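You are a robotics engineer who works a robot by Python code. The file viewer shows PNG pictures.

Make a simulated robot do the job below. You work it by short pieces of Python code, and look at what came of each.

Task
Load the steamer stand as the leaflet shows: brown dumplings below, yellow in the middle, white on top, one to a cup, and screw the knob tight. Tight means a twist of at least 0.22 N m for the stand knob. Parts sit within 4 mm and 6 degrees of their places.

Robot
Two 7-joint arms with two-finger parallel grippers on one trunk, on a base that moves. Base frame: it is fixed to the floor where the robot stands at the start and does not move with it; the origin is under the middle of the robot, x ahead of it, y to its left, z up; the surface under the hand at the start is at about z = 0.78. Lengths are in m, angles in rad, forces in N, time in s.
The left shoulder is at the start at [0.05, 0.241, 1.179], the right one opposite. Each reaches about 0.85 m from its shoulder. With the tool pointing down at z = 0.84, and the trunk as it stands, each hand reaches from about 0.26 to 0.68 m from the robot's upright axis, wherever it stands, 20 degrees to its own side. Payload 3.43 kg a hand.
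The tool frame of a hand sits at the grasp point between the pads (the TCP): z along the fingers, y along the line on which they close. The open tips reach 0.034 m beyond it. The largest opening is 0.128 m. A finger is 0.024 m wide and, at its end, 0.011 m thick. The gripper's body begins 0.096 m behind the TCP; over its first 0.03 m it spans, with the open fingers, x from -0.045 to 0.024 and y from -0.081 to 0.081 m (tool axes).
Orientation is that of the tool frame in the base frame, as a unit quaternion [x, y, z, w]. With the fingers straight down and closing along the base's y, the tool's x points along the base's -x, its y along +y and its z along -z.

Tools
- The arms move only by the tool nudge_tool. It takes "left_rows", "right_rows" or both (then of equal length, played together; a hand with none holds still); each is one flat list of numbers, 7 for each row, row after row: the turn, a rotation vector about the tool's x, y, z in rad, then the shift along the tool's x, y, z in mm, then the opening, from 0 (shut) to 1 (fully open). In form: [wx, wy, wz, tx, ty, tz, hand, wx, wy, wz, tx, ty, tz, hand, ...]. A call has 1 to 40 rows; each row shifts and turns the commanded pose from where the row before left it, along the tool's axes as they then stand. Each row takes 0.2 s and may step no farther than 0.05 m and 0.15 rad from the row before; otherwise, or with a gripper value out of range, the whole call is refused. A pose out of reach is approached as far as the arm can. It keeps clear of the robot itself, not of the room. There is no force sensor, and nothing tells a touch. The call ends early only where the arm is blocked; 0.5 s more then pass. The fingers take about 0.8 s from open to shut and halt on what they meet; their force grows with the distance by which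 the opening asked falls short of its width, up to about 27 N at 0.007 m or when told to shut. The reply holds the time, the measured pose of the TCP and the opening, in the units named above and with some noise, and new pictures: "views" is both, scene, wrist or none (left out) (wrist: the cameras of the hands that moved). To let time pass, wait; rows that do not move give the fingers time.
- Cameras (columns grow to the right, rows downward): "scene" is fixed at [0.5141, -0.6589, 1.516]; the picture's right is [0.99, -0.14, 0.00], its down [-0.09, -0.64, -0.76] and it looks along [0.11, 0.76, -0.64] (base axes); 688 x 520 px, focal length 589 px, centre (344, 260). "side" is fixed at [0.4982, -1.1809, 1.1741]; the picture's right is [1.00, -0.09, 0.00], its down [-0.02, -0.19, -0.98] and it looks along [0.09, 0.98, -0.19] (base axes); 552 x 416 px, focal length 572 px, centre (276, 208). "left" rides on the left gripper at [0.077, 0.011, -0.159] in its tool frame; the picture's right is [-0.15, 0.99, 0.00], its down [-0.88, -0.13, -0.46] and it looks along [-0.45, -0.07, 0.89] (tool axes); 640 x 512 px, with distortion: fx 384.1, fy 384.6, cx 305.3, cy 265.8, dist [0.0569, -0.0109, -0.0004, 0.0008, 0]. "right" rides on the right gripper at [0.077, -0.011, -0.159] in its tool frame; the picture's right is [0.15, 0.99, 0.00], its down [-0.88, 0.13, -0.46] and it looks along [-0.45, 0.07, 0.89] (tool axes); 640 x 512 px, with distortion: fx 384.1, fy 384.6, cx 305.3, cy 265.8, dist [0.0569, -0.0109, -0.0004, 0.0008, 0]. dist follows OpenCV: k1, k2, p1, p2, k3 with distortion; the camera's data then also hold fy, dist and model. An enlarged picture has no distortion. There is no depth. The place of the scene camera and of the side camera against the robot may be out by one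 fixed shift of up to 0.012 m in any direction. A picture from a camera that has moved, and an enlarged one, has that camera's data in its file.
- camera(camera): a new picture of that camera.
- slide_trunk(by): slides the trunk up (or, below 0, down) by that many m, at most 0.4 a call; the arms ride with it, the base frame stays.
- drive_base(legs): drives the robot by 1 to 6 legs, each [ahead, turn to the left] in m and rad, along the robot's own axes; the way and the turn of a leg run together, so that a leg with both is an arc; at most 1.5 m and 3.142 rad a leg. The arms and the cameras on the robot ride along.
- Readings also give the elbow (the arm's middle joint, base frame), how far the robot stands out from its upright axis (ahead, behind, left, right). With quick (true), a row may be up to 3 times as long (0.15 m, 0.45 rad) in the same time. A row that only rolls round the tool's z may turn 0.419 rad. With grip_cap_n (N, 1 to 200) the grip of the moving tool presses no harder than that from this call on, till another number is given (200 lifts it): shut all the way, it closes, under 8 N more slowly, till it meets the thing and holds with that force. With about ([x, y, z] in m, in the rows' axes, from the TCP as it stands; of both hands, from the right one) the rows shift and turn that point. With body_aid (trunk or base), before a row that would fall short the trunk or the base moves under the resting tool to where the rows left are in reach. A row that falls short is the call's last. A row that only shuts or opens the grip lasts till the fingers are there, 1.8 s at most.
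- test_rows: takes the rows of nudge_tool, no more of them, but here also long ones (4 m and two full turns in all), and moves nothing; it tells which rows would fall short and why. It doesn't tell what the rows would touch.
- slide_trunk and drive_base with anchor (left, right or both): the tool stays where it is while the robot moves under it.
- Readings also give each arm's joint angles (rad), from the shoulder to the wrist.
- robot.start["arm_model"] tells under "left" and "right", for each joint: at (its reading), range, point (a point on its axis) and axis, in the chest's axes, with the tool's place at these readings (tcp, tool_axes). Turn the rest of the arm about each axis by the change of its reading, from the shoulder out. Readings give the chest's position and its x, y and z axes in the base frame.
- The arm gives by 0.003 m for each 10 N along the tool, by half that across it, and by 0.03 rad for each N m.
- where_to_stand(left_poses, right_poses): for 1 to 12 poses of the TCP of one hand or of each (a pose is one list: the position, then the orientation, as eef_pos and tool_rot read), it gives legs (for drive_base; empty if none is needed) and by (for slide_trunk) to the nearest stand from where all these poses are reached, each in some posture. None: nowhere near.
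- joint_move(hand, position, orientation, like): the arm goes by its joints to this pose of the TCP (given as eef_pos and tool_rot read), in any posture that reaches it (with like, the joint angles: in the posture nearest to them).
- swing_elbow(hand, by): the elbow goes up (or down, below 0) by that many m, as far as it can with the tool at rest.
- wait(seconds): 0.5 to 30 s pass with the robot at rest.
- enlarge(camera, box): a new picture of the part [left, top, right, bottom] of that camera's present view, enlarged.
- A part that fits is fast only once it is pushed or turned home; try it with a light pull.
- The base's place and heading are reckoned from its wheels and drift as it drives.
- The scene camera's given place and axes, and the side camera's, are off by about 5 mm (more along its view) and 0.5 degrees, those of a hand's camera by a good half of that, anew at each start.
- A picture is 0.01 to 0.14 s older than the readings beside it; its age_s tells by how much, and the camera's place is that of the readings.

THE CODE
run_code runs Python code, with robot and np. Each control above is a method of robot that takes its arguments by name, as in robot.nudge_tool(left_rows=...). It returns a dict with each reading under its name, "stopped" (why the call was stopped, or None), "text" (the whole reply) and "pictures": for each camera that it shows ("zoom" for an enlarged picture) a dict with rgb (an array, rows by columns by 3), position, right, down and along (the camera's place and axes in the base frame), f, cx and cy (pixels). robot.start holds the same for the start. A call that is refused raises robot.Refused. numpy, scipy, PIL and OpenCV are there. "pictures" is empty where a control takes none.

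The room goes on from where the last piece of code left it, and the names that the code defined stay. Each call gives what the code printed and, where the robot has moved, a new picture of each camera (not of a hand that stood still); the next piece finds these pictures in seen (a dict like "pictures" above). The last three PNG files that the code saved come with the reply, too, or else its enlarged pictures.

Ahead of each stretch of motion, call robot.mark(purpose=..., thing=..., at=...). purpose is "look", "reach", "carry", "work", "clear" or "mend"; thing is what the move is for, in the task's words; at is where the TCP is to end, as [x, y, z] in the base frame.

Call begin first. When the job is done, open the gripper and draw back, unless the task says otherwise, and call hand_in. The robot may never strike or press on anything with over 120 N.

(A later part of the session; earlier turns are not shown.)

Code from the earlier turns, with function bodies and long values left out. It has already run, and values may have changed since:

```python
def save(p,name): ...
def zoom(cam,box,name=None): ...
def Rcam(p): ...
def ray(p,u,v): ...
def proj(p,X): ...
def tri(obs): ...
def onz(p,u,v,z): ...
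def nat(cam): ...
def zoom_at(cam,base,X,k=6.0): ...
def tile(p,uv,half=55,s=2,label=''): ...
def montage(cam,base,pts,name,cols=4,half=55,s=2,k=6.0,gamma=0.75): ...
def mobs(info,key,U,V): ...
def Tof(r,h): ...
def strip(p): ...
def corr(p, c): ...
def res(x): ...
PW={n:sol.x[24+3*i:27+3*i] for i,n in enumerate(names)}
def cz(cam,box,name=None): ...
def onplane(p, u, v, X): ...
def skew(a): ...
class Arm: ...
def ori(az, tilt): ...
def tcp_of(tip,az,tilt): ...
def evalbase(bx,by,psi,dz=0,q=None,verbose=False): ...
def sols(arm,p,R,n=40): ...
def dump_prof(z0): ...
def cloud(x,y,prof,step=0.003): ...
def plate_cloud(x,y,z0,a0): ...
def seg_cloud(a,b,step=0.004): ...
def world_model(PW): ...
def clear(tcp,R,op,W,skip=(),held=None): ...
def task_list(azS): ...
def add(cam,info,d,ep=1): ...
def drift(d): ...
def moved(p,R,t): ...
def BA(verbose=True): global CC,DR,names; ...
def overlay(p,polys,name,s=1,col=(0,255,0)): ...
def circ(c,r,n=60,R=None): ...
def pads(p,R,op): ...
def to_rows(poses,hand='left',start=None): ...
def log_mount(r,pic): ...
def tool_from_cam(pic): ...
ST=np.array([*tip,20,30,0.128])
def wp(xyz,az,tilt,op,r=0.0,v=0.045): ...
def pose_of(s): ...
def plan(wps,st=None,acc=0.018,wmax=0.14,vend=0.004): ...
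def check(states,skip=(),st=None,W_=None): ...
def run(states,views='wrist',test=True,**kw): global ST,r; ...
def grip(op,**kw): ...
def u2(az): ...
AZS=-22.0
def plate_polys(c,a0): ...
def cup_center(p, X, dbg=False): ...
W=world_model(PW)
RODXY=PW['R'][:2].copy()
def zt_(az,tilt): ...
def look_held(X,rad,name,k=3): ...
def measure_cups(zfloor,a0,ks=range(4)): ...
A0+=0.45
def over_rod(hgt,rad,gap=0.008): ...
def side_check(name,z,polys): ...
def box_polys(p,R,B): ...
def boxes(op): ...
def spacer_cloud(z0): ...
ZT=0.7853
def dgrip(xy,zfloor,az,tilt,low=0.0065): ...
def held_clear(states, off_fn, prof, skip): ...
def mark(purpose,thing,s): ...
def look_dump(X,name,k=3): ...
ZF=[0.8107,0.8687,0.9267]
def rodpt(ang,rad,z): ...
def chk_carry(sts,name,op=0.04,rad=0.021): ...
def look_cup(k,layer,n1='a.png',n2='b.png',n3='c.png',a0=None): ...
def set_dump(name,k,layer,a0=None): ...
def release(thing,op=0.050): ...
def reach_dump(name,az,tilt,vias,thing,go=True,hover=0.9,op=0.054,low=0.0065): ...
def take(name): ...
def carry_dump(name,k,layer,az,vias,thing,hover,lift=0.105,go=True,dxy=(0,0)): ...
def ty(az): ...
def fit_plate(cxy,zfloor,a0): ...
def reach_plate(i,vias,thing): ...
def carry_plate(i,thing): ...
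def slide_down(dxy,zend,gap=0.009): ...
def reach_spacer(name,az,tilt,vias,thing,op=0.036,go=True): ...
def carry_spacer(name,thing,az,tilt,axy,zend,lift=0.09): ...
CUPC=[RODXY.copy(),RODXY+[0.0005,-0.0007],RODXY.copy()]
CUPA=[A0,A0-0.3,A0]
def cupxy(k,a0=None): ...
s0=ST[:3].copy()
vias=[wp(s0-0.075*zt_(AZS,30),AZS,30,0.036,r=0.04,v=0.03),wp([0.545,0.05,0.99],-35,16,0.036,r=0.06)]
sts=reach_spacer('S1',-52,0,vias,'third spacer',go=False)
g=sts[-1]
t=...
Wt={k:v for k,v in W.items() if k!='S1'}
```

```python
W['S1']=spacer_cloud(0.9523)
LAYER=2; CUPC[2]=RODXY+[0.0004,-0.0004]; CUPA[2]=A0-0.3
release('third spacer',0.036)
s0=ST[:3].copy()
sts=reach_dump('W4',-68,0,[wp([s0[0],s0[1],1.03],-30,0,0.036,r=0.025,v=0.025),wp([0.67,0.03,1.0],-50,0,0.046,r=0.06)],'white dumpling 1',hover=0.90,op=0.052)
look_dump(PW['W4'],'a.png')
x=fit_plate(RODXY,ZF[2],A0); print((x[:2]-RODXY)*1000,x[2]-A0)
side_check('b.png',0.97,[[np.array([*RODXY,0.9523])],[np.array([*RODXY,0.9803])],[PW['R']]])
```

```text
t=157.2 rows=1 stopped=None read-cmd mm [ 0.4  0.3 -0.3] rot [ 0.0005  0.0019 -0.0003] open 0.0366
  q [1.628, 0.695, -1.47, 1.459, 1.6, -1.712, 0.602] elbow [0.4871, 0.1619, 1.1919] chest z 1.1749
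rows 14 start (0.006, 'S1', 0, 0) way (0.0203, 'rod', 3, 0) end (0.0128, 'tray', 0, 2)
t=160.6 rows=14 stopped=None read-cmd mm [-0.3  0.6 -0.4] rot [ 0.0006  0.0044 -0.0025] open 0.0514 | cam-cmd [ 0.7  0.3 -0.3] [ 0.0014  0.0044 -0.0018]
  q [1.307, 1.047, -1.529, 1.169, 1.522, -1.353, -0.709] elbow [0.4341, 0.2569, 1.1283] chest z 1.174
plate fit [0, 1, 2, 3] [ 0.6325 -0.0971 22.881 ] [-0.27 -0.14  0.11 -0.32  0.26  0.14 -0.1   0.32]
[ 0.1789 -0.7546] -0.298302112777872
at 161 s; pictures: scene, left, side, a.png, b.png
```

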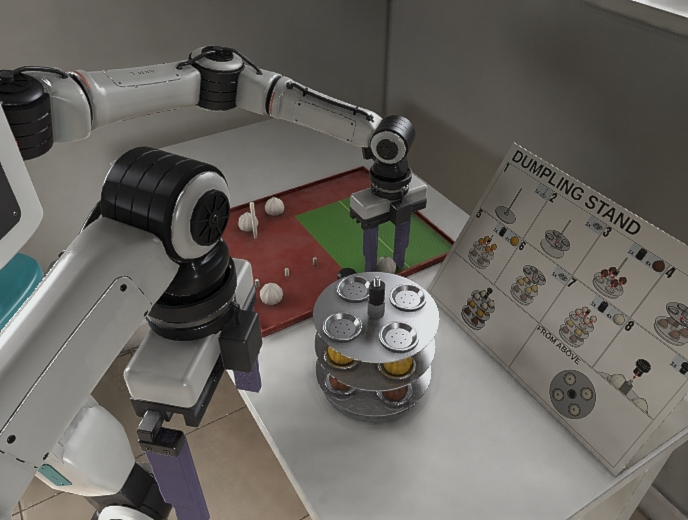

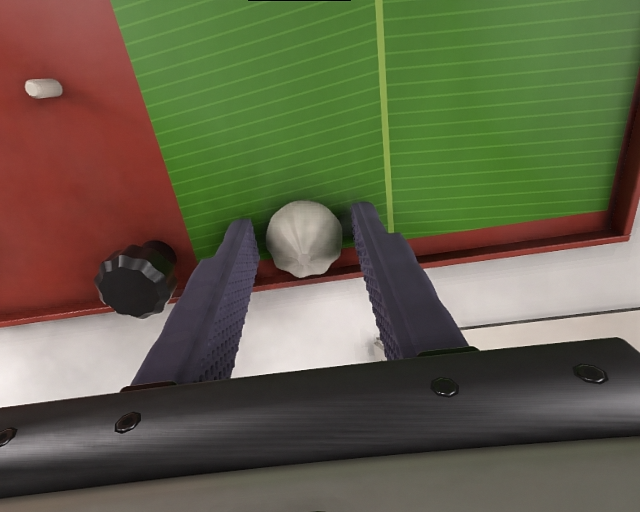

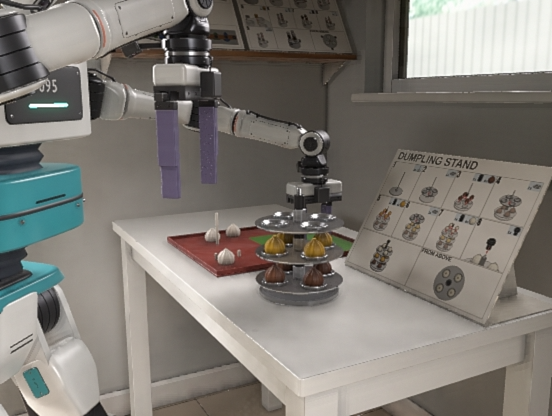

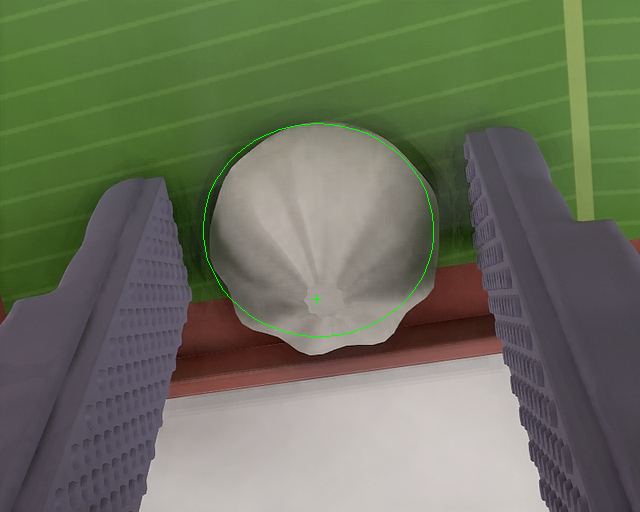

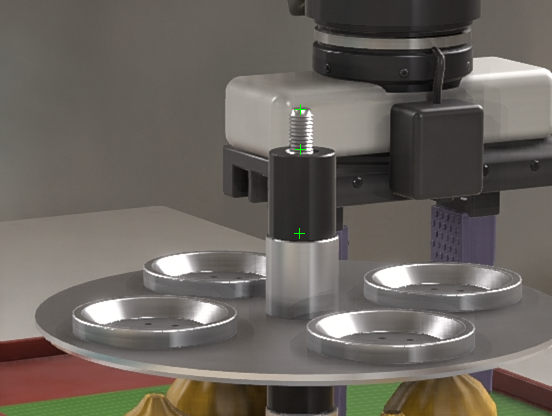

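```python
take('W4')
sts=carry_dump('W4',3,2,-38,[wp(rodpt(45,0.135,0.985),-50,0,0,r=0.08),wp(rodpt(-28,0.085,0.98),-40,0,0,r=0.04,v=0.035)],'white dumpling 1 into a cup of the top plate',0.972,lift=0.15)
look_cup(3,2,'a.png','b.png','c.png')
```

```text
t=162.0 rows=1 stopped=None read-cmd mm [-0.2  0.7 -0.3] rot [ 0.0006  0.0044 -0.0025] open 0.0389
  q [1.307, 1.047, -1.529, 1.169, 1.522, -1.353, -0.709] elbow [0.4341, 0.2569, 1.1283] chest z 1.174
rows 17 hand (0.0129, 'tray', 0, 0) end (0.0019, 'P3', 0, 1) held (0.0052, 'tray', 0)
t=165.9 rows=17 stopped=None read-cmd mm [-0.2 -0.9 -0.3] rot [0.0025 0.0012 0.0014] open 0.0389 | cam-cmd [-1.1  0.6  0.1] [ 0.0021 -0.0002  0.0002]
  q [1.581, 0.52, -1.482, 1.255, 1.548, -1.665, 0.426] elbow [0.497, 0.1089, 1.1786] chest z 1.1731
at 166 s; pictures: scene, left, side, a.png, b.png, c.png
```

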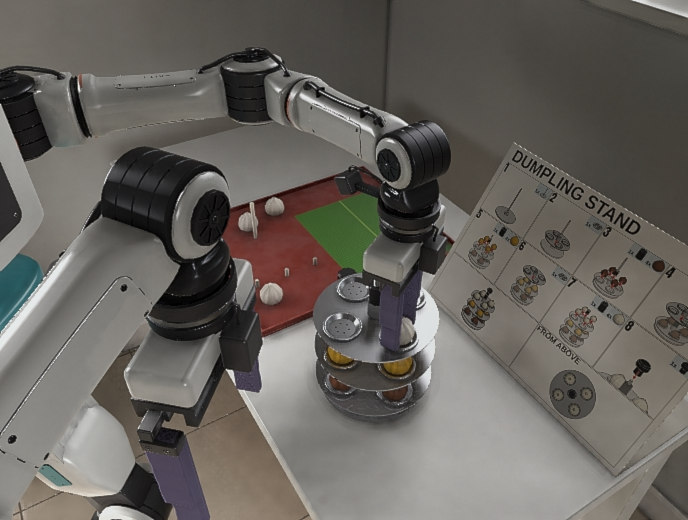

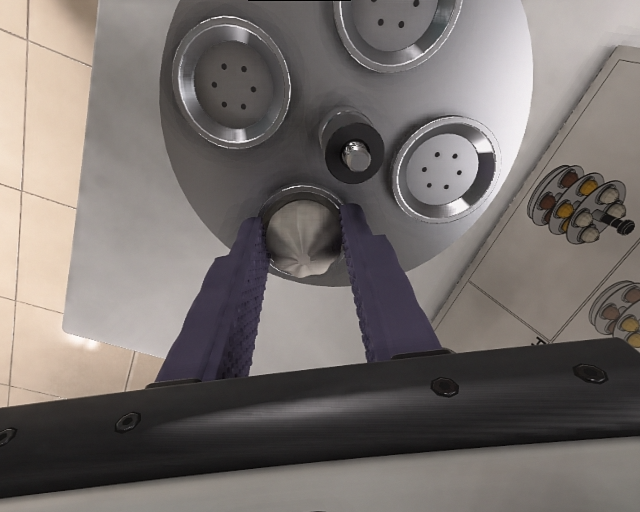

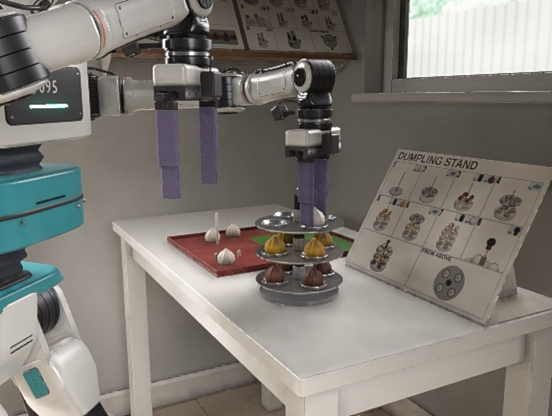

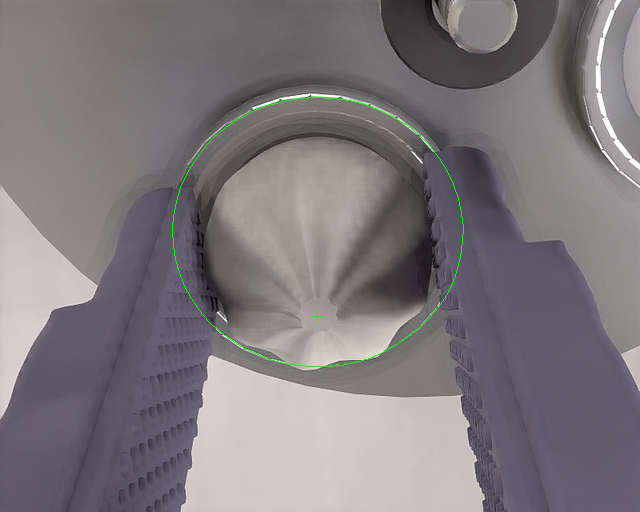

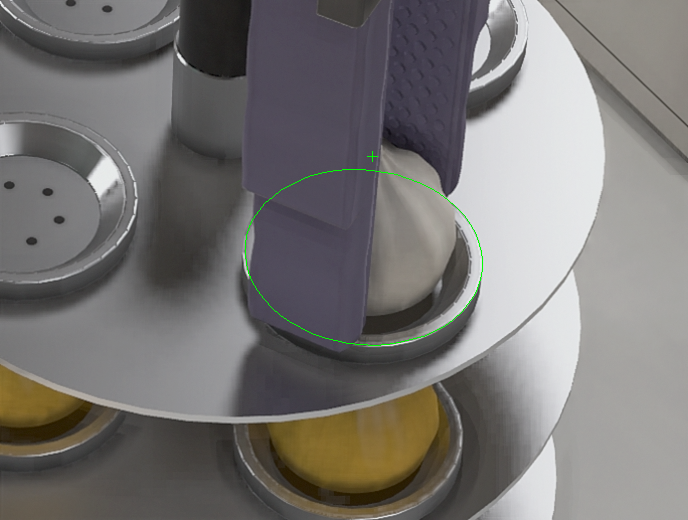

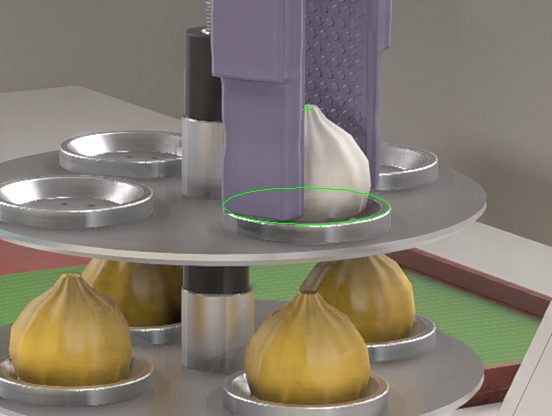

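```python
release('white dumpling 1'); set_dump('W4',3,2)
s0=ST[:3].copy()
sts=reach_dump('W1',-12,0,[wp([s0[0],s0[1],1.022],-38,0,0.05,r=0.035,v=0.03),wp(rodpt(125,0.085,1.015),-24,0,0.052,r=0.06,v=0.045)],'white dumpling 2',hover=0.91)
look_dump(PW['W1'],'a.png'); look_cup(3,2,None,'b.png',None)
```

```text
t=166.4 rows=1 stopped=None read-cmd mm [-0.2 -0.8 -0.3] rot [ 0.0019 -0.0007  0.0014] open 0.0499
  q [1.581, 0.52, -1.482, 1.255, 1.548, -1.665, 0.426] elbow [0.497, 0.1089, 1.1786] chest z 1.1731
rows 16 start (0.0048, 'W4', 0, 0) way (0.0239, 'rod', 0, 1) end (0.0137, 'tray', 3, 2)
t=170.1 rows=16 stopped=None read-cmd mm [-0.7 -1.2 -2. ] rot [-0.002   0.0002 -0.003 ] open 0.0540 | cam-cmd [-0.8  0.6 -1.3] [-0.0011 -0.002  -0.0015]
  q [1.183, 1.459, -1.595, 2.164, 1.297, -1.257, 0.894] elbow [0.3412, 0.3471, 1.1574] chest z 1.1778
at 170 s; pictures: scene, left, side, a.png, b.png
```

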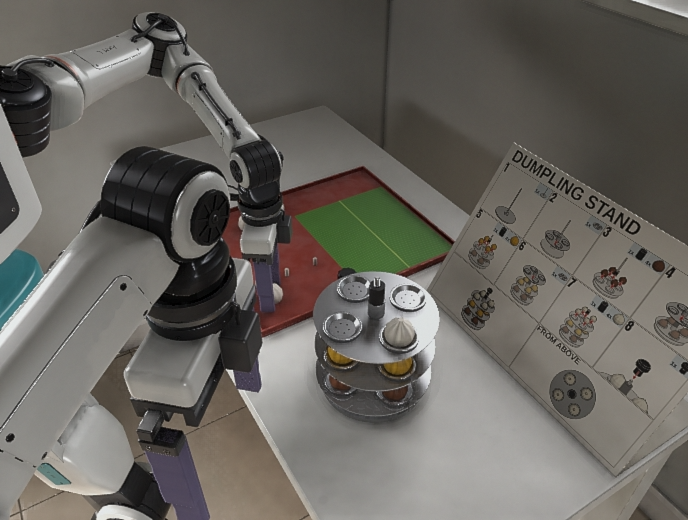

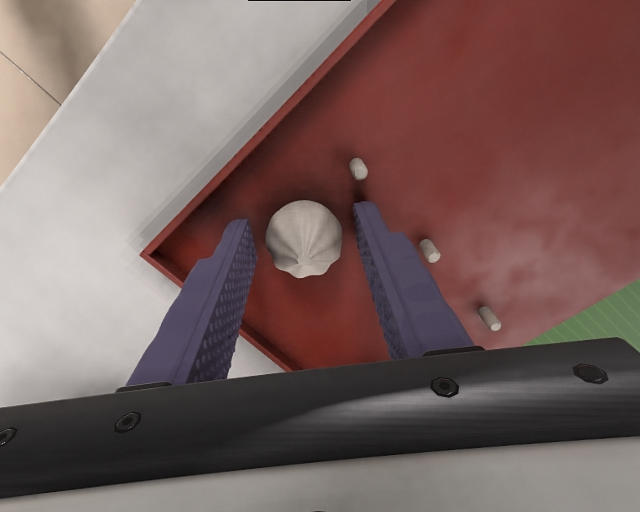

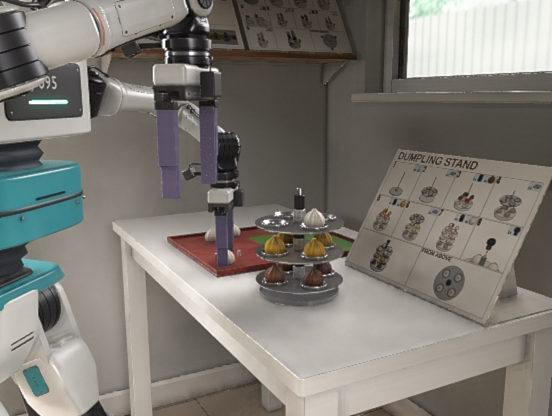

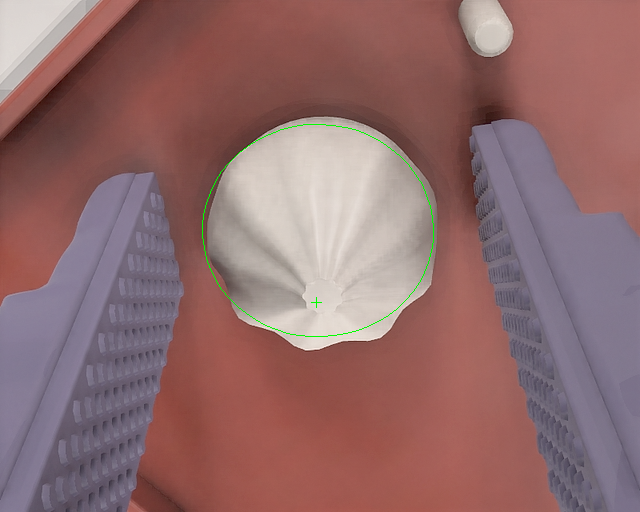

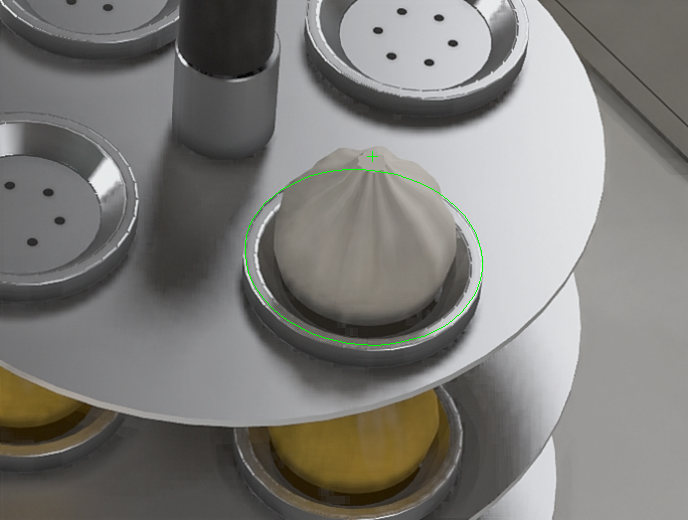

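```python
take('W1')
sts=carry_dump('W1',2,2,-16,[wp(rodpt(160,0.125,0.985),-15,0,0,r=0.06)],'white dumpling 2 into a cup of the top plate',0.978,lift=0.15)
look_cup(2,2,'a.png','b.png','c.png')
```

```text
t=171.8 rows=1 stopped=None read-cmd mm [-0.3 -1.2 -1.6] rot [-0.002   0.0002 -0.003 ] open 0.0380
  q [1.185, 1.459, -1.595, 2.162, 1.297, -1.258, 0.892] elbow [0.3412, 0.3471, 1.1574] chest z 1.1778
rows 14 hand (0.0158, 'p1', 0, 0) end (0.0019, 'P3', 0, 1) held (0.0125, 'P3', 11)
t=175.1 rows=14 stopped=None read-cmd mm [-0.4 -1.   0.6] rot [0.0042 0.0014 0.0003] open 0.0379 | cam-cmd [-1.3 -2.1 -0.1] [0.0013 0.0019 0.0006]
  q [1.553, 0.703, -1.464, 1.663, 1.567, -1.67, 1.037] elbow [0.484, 0.1645, 1.1758] chest z 1.1781
at 175 s; pictures: scene, left, side, a.png, b.png, c.png
```

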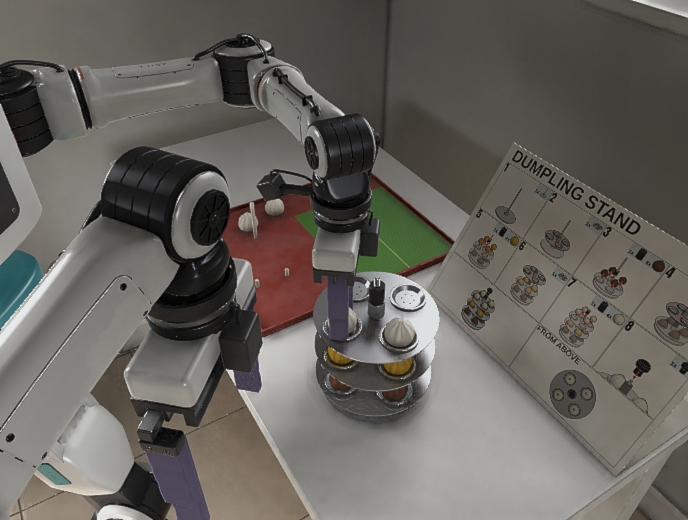

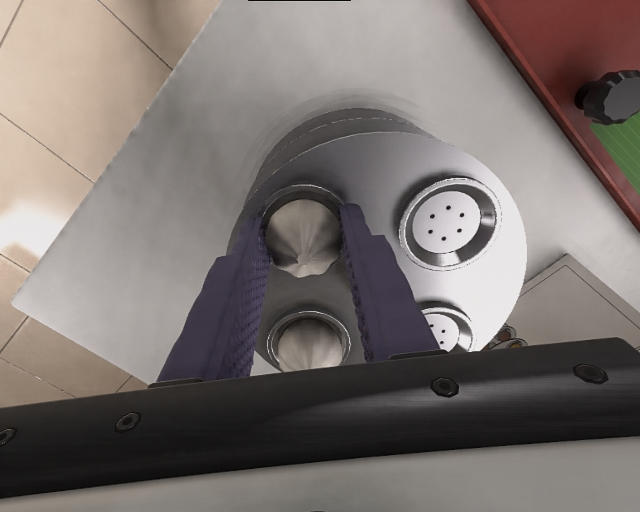

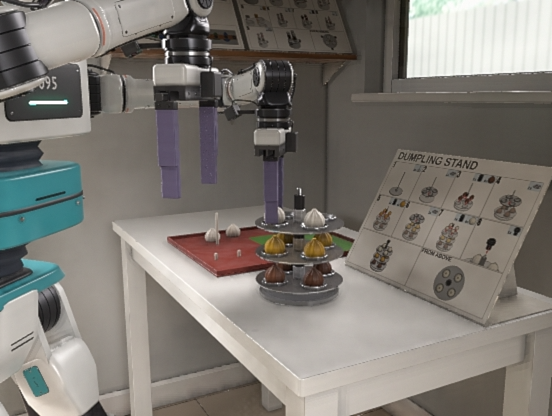

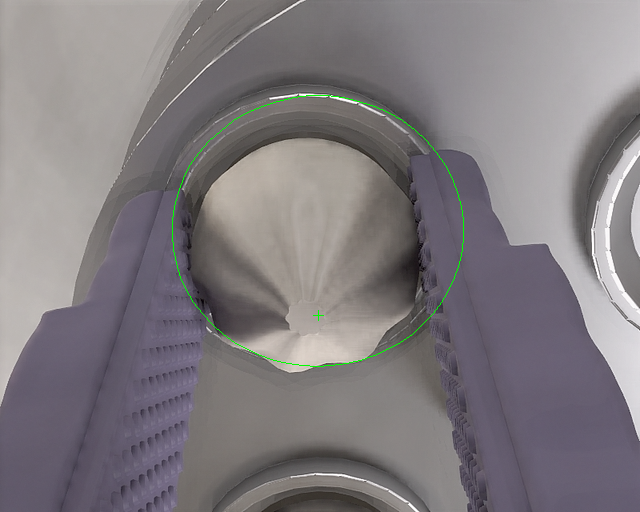

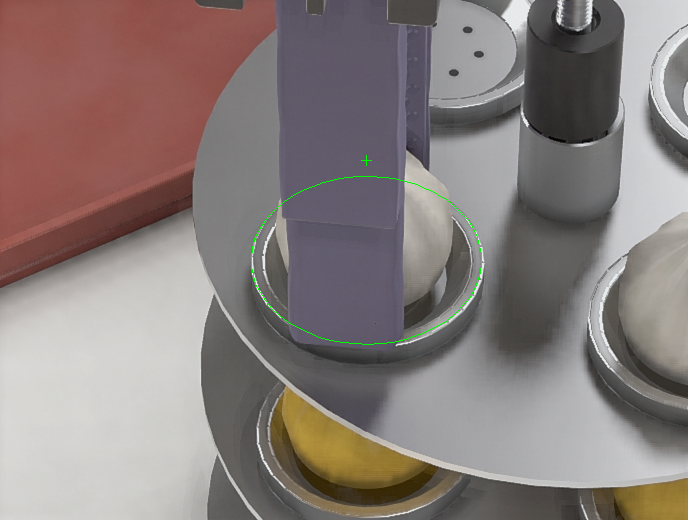

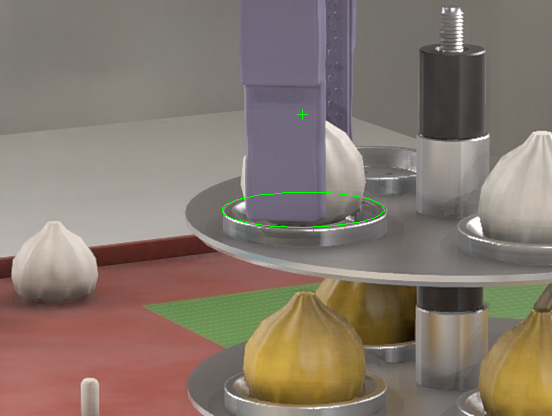

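```python
release('white dumpling 2'); set_dump('W1',2,2)
s0=ST[:3].copy()
sts=reach_dump('W2',-45,0,[wp([s0[0],s0[1],0.992],-16,0,0.05,r=0.025,v=0.03),wp(rodpt(150,0.13,0.99),-22,0,0.052,r=0.05,v=0.045)],'white dumpling 3',hover=0.925)
look_dump(PW['W2'],'a.png'); look_cup(2,2,None,'b.png',None)
```

```text
t=175.8 rows=1 stopped=None read-cmd mm [-0.5 -0.9  0.6] rot [0.0042 0.0014 0.0003] open 0.0499
  q [1.553, 0.703, -1.464, 1.663, 1.566, -1.67, 1.037] elbow [0.484, 0.1645, 1.1758] chest z 1.1781
rows 18 start (0.0048, 'W1', 0, 0) way (0.0216, 'peg', 4, 12) end (0.0137, 'W3', 0, 2)
t=180.2 rows=18 stopped=None read-cmd mm [-0.8  0.3 -0.7] rot [ 0.0022 -0.0052  0.0014] open 0.0590 | cam-cmd [-1.3  1.4  0. ] [ 0.0024 -0.0057  0.0013]
  q [1.463, 1.995, -1.899, 1.943, 1.447, -1.154, -0.461] elbow [0.1859, 0.3881, 1.184] chest z 1.178
at 180 s; pictures: scene, left, side, a.png, b.png
```

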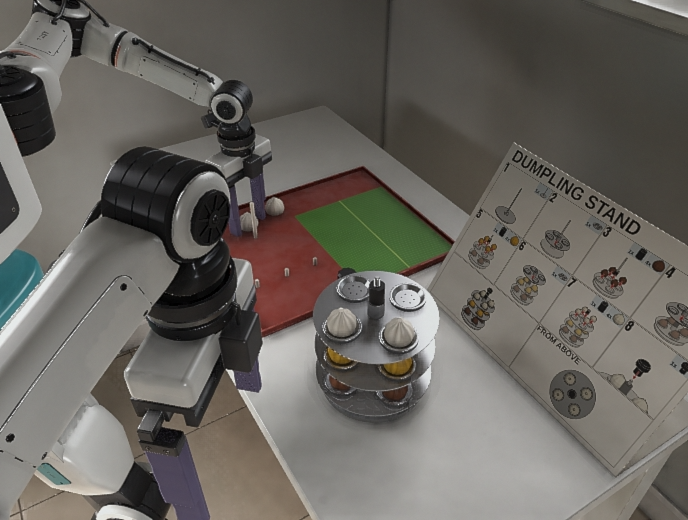

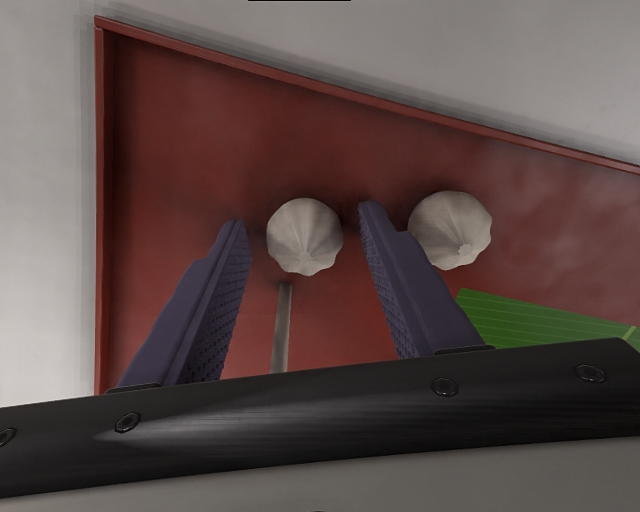

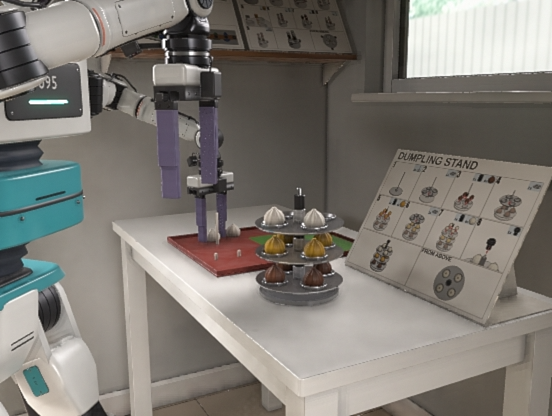

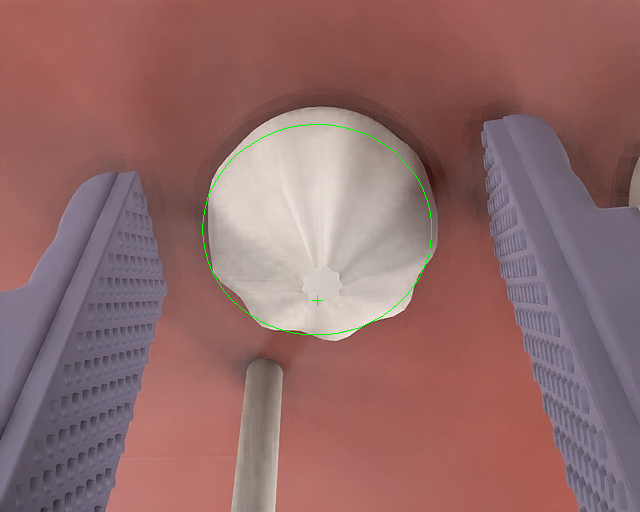

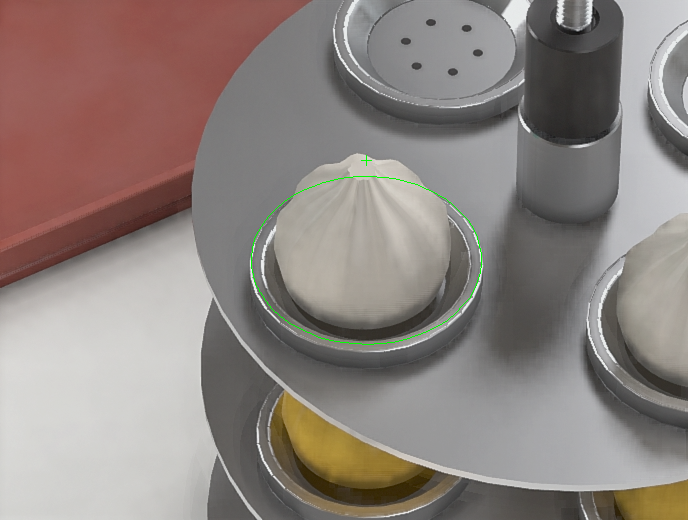

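```python
take('W2')
ZF[2]+=0.0005
sts=carry_dump('W2',0,2,-24,[wp(rodpt(70,0.14,0.985),-27,0,0,r=0.07)],'white dumpling 3 into a cup of the top plate',0.978,lift=0.155,dxy=0.0005*u2(-24)[:2])
ZF[2]-=0.0005
look_cup(0,2,'a.png','b.png','c.png')
```

```text
t=181.8 rows=1 stopped=None read-cmd mm [-0.7  0.3 -0.7] rot [0.0026 0.0011 0.0014] open 0.0384
  q [1.461, 1.99, -1.897, 1.939, 1.45, -1.161, -0.461] elbow [0.1839, 0.3874, 1.184] chest z 1.178
rows 19 hand (0.016, 'P3', 3, 16) end (0.0024, 'P3', 0, 1) held (0.0132, 'P3', 16)
t=186.0 rows=19 stopped=None read-cmd mm [-0.3 -0.1 -1.6] rot [-0.0027  0.0067 -0.0002] open 0.0384 | cam-cmd [-0.8 -1.6 -2. ] [-0.0036  0.0038  0.0032]
  q [1.524, 0.661, -1.408, 1.243, 1.497, -1.686, 0.513] elbow [0.4901, 0.1504, 1.1712] chest z 1.1793
at 186 s; pictures: scene, left, side, a.png, b.png, c.png
```

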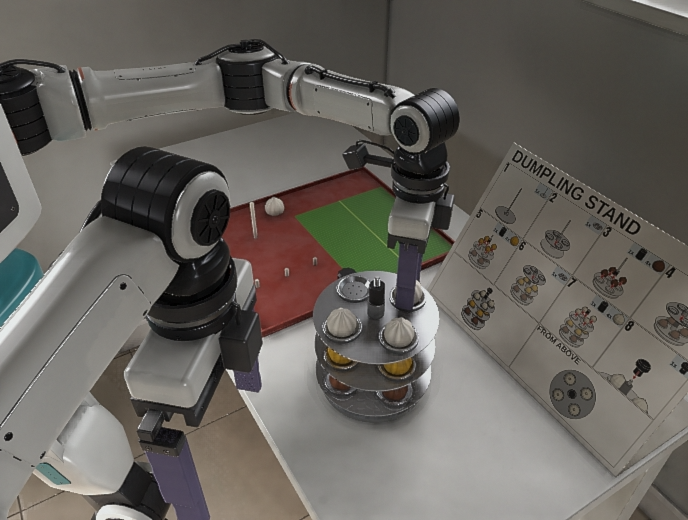

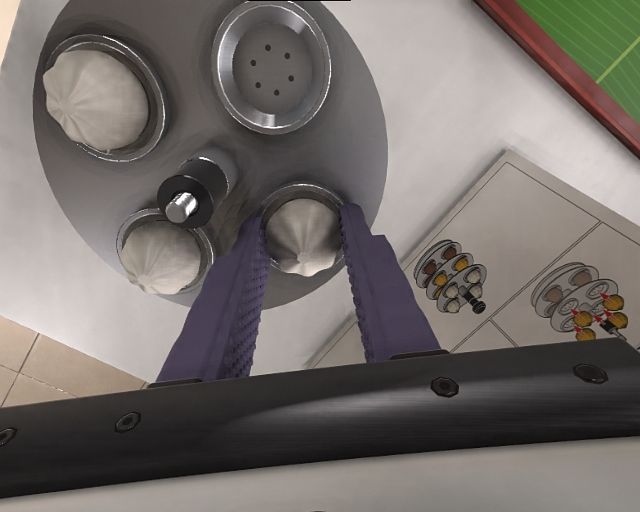

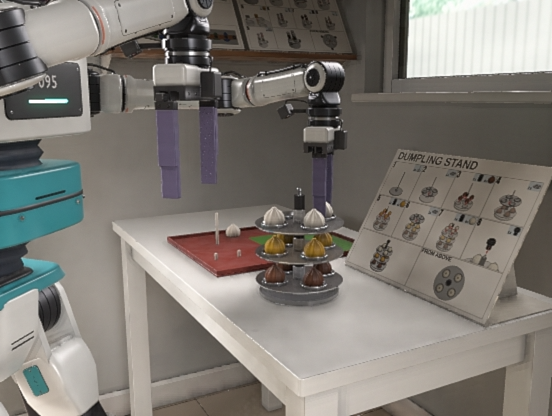

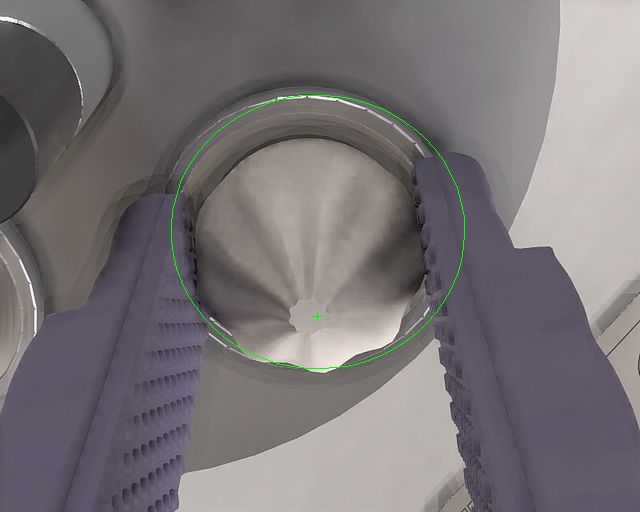

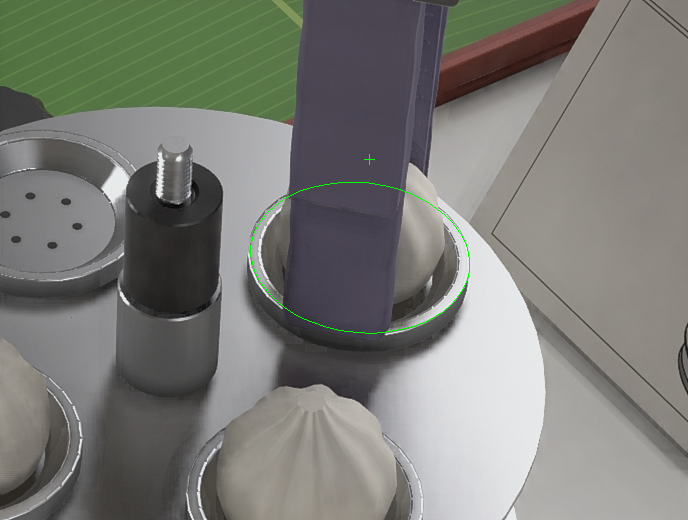

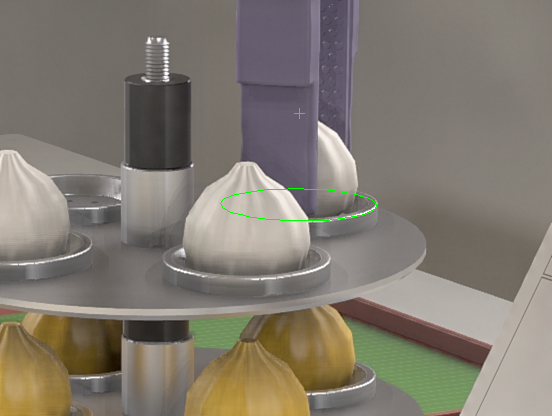

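```python
release('white dumpling 3'); set_dump('W2',0,2)
s0=ST[:3].copy()
sts=reach_dump('W3',-35,0,[wp([s0[0],s0[1],0.995],-24,0,0.05,r=0.025,v=0.03),wp([0.655,0.03,0.99],-26,0,0.052,r=0.05,v=0.045)],'white dumpling 4',hover=0.90)
look_dump(PW['W3'],'a.png'); look_cup(0,2,None,'b.png',None)
```

```text
t=186.8 rows=1 stopped=None read-cmd mm [-0.1  0.1 -1. ] rot [-0.0027  0.0067 -0.0002] open 0.0503
  q [1.524, 0.665, -1.408, 1.244, 1.497, -1.686, 0.511] elbow [0.488, 0.1511, 1.1705] chest z 1.1793
rows 18 start (0.0048, 'W2', 0, 0) way (0.0123, 'S1', 3, 0) end (0.0164, 'tray', 0, 2)
t=190.9 rows=18 stopped=None read-cmd mm [-1.4 -0.8 -0.5] rot [ 0.0019 -0.0006  0.0034] open 0.0534 | cam-cmd [-1.  -0.3 -0.7] [ 0.0017 -0.0023  0.0003]
  q [1.328, 1.834, -1.775, 1.632, 1.609, -1.127, -0.471] elbow [0.2366, 0.3857, 1.189] chest z 1.1776
at 191 s; pictures: scene, left, side, a.png, b.png
```

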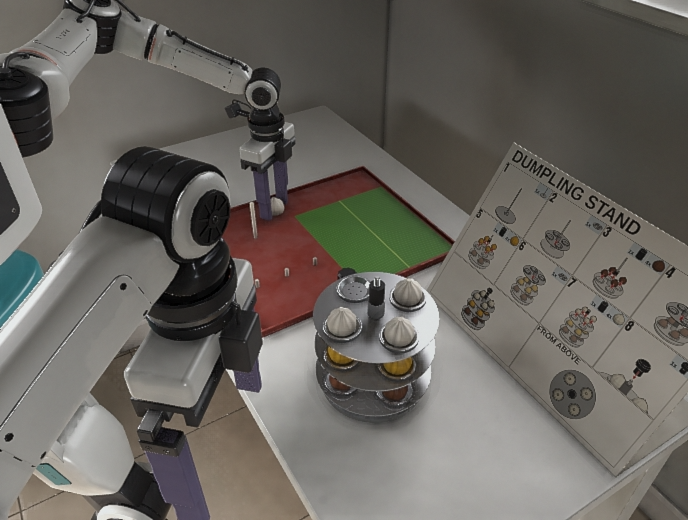

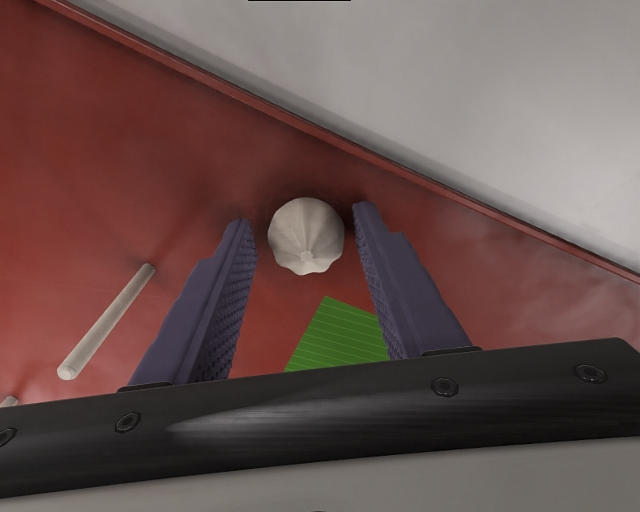

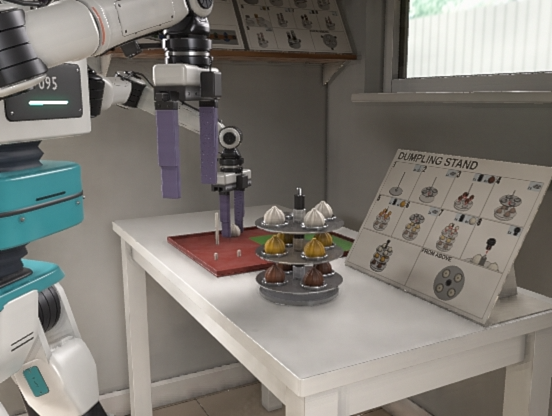

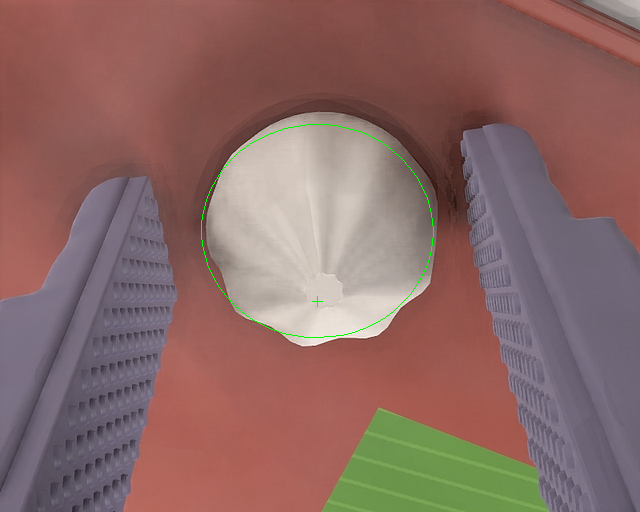

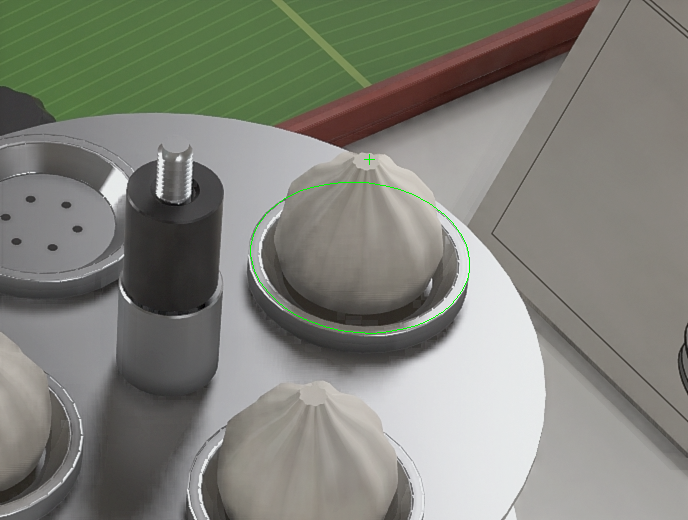

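```python
ST[:3]+=[-0.0006,-0.0006,-0.0005]
take('W3')
sts=carry_dump('W3',1,2,-38,[wp(rodpt(108,0.15,0.98),-37,0,0,r=0.06)],'white dumpling 4 into a cup of the top plate',0.976,lift=0.11,dxy=0.0005*u2(-38)[:2])
look_cup(1,2,'a.png','b.png',None)
```

```text
t=192.4 rows=1 stopped=None read-cmd mm [0.1 1.1 0.3] rot [ 0.0019 -0.0006  0.0034] open 0.0383
  q [1.328, 1.834, -1.773, 1.634, 1.609, -1.131, -0.471] elbow [0.2359, 0.3834, 1.1887] chest z 1.1776
rows 17 hand (0.0204, 'tray', 0, 0) end (0.0019, 'P3', 0, 1) held (0.012, 'P3', 14)
t=196.2 rows=17 stopped=None read-cmd mm [-0.  -0.3 -0.5] rot [ 0.0032  0.0031 -0.0012] open 0.0383 | cam-cmd [ 1.1  0.8 -0.1] [0.0048 0.0012 0.001 ]
  q [1.499, 0.873, -1.398, 1.653, 1.534, -1.698, 0.466] elbow [0.4672, 0.2133, 1.1656] chest z 1.1804
at 196 s; pictures: scene, left, side, a.png, b.png
```

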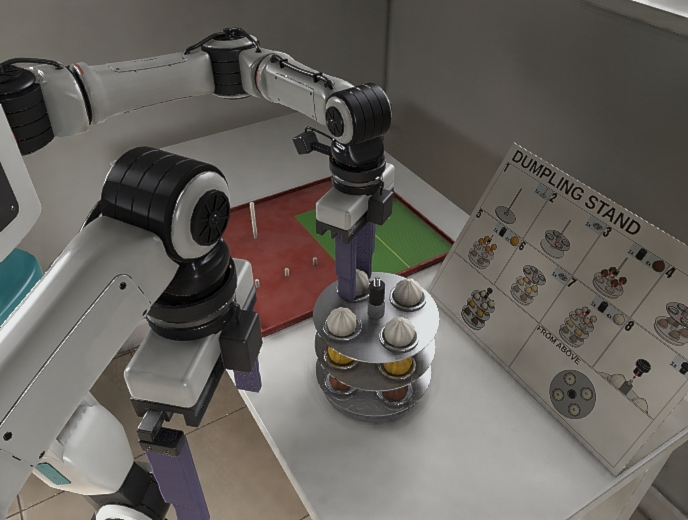

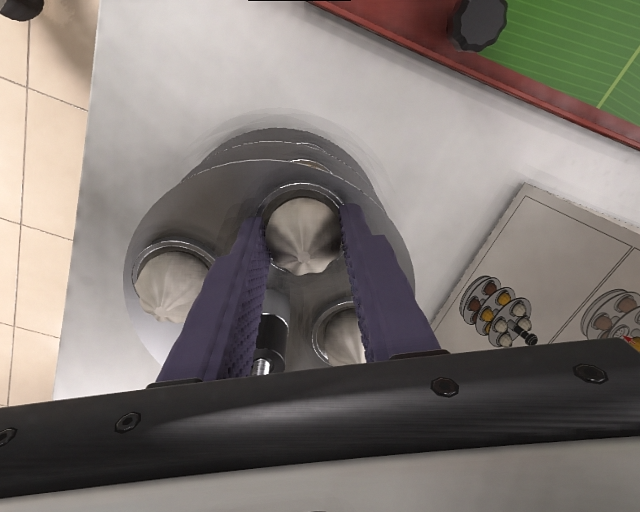

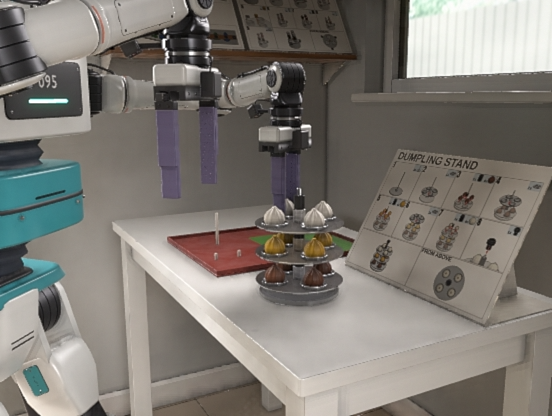

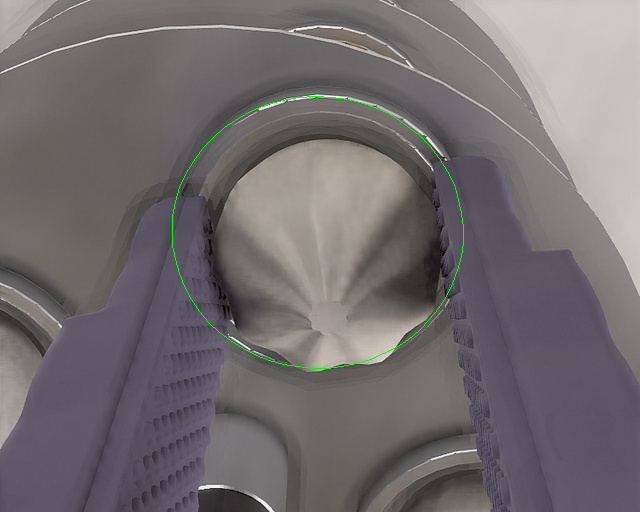

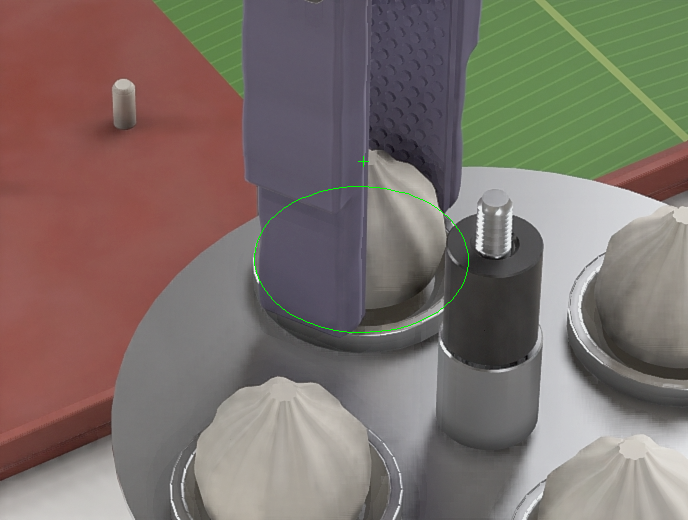

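```python
release('white dumpling 4'); set_dump('W3',1,2)
s0=ST[:3].copy(); azK=25
gK=np.array([*PW['K'][:2],0.8055])
sts=plan([wp([s0[0],s0[1],0.99],-38,0,0.05,r=0.025,v=0.03),wp([0.61,0.035,0.99],-15,0,0.05,r=0.04,v=0.045),wp([gK[0],gK[1],0.92],15,0,0.05,r=0.05),wp(gK+[0,0,0.04],azK,0,0.05,r=0.005,v=0.03),wp(gK,azK,0,0.05,v=0.014)])
a,b,c=check(sts[:2]),check(sts[2:-3],st=sts[1]),check(sts[-3:],st=sts[-4],skip=('K',)); print(len(sts),a,b,c)
assert a[0]>0.0015 and b[0]>0.006 and c[0]>0.004
mark('reach','stand knob',sts[-1]); run(sts,grip_cap_n=200)
zK=look_held(PW['K'],0.015,'a.png')
z1=cz('scene',[300,250,455,367]); overlay(z1,[[np.array([*cupxy(k),ZF[2]+0.0365])] for k in range(4)],'b.png')
z2=cz('side',[240,180,360,310]); overlay(z2,[[np.array([*cupxy(k),ZF[2]+0.0365])] for k in range(4)],'c.png',s=2)
```

```text
t=197.0 rows=1 stopped=None read-cmd mm [-0.1 -0.2 -0.4] rot [0.0057 0.0044 0.0014] open 0.0500
  q [1.499, 0.874, -1.396, 1.653, 1.534, -1.698, 0.466] elbow [0.4672, 0.2133, 1.1656] chest z 1.1804
14 (0.0048, 'W3', 0, 0) (0.023, 'K', 3, 8) (0.0086, 'tray', 3, 2)
t=200.4 rows=14 stopped=None read-cmd mm [-0.7  0.4  0. ] rot [ 0.002   0.0004 -0.0051] open 0.0500 | cam-cmd [ 0.5  1.3 -1.2] [-0.0003  0.001  -0.007 ]
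  q [1.251, 1.21, -1.492, 1.62, 1.447, -1.356, 1.206] elbow [0.3997, 0.2958, 1.1419] chest z 1.1798
at 200 s; pictures: scene, left, side, a.png, b.png, c.png
```

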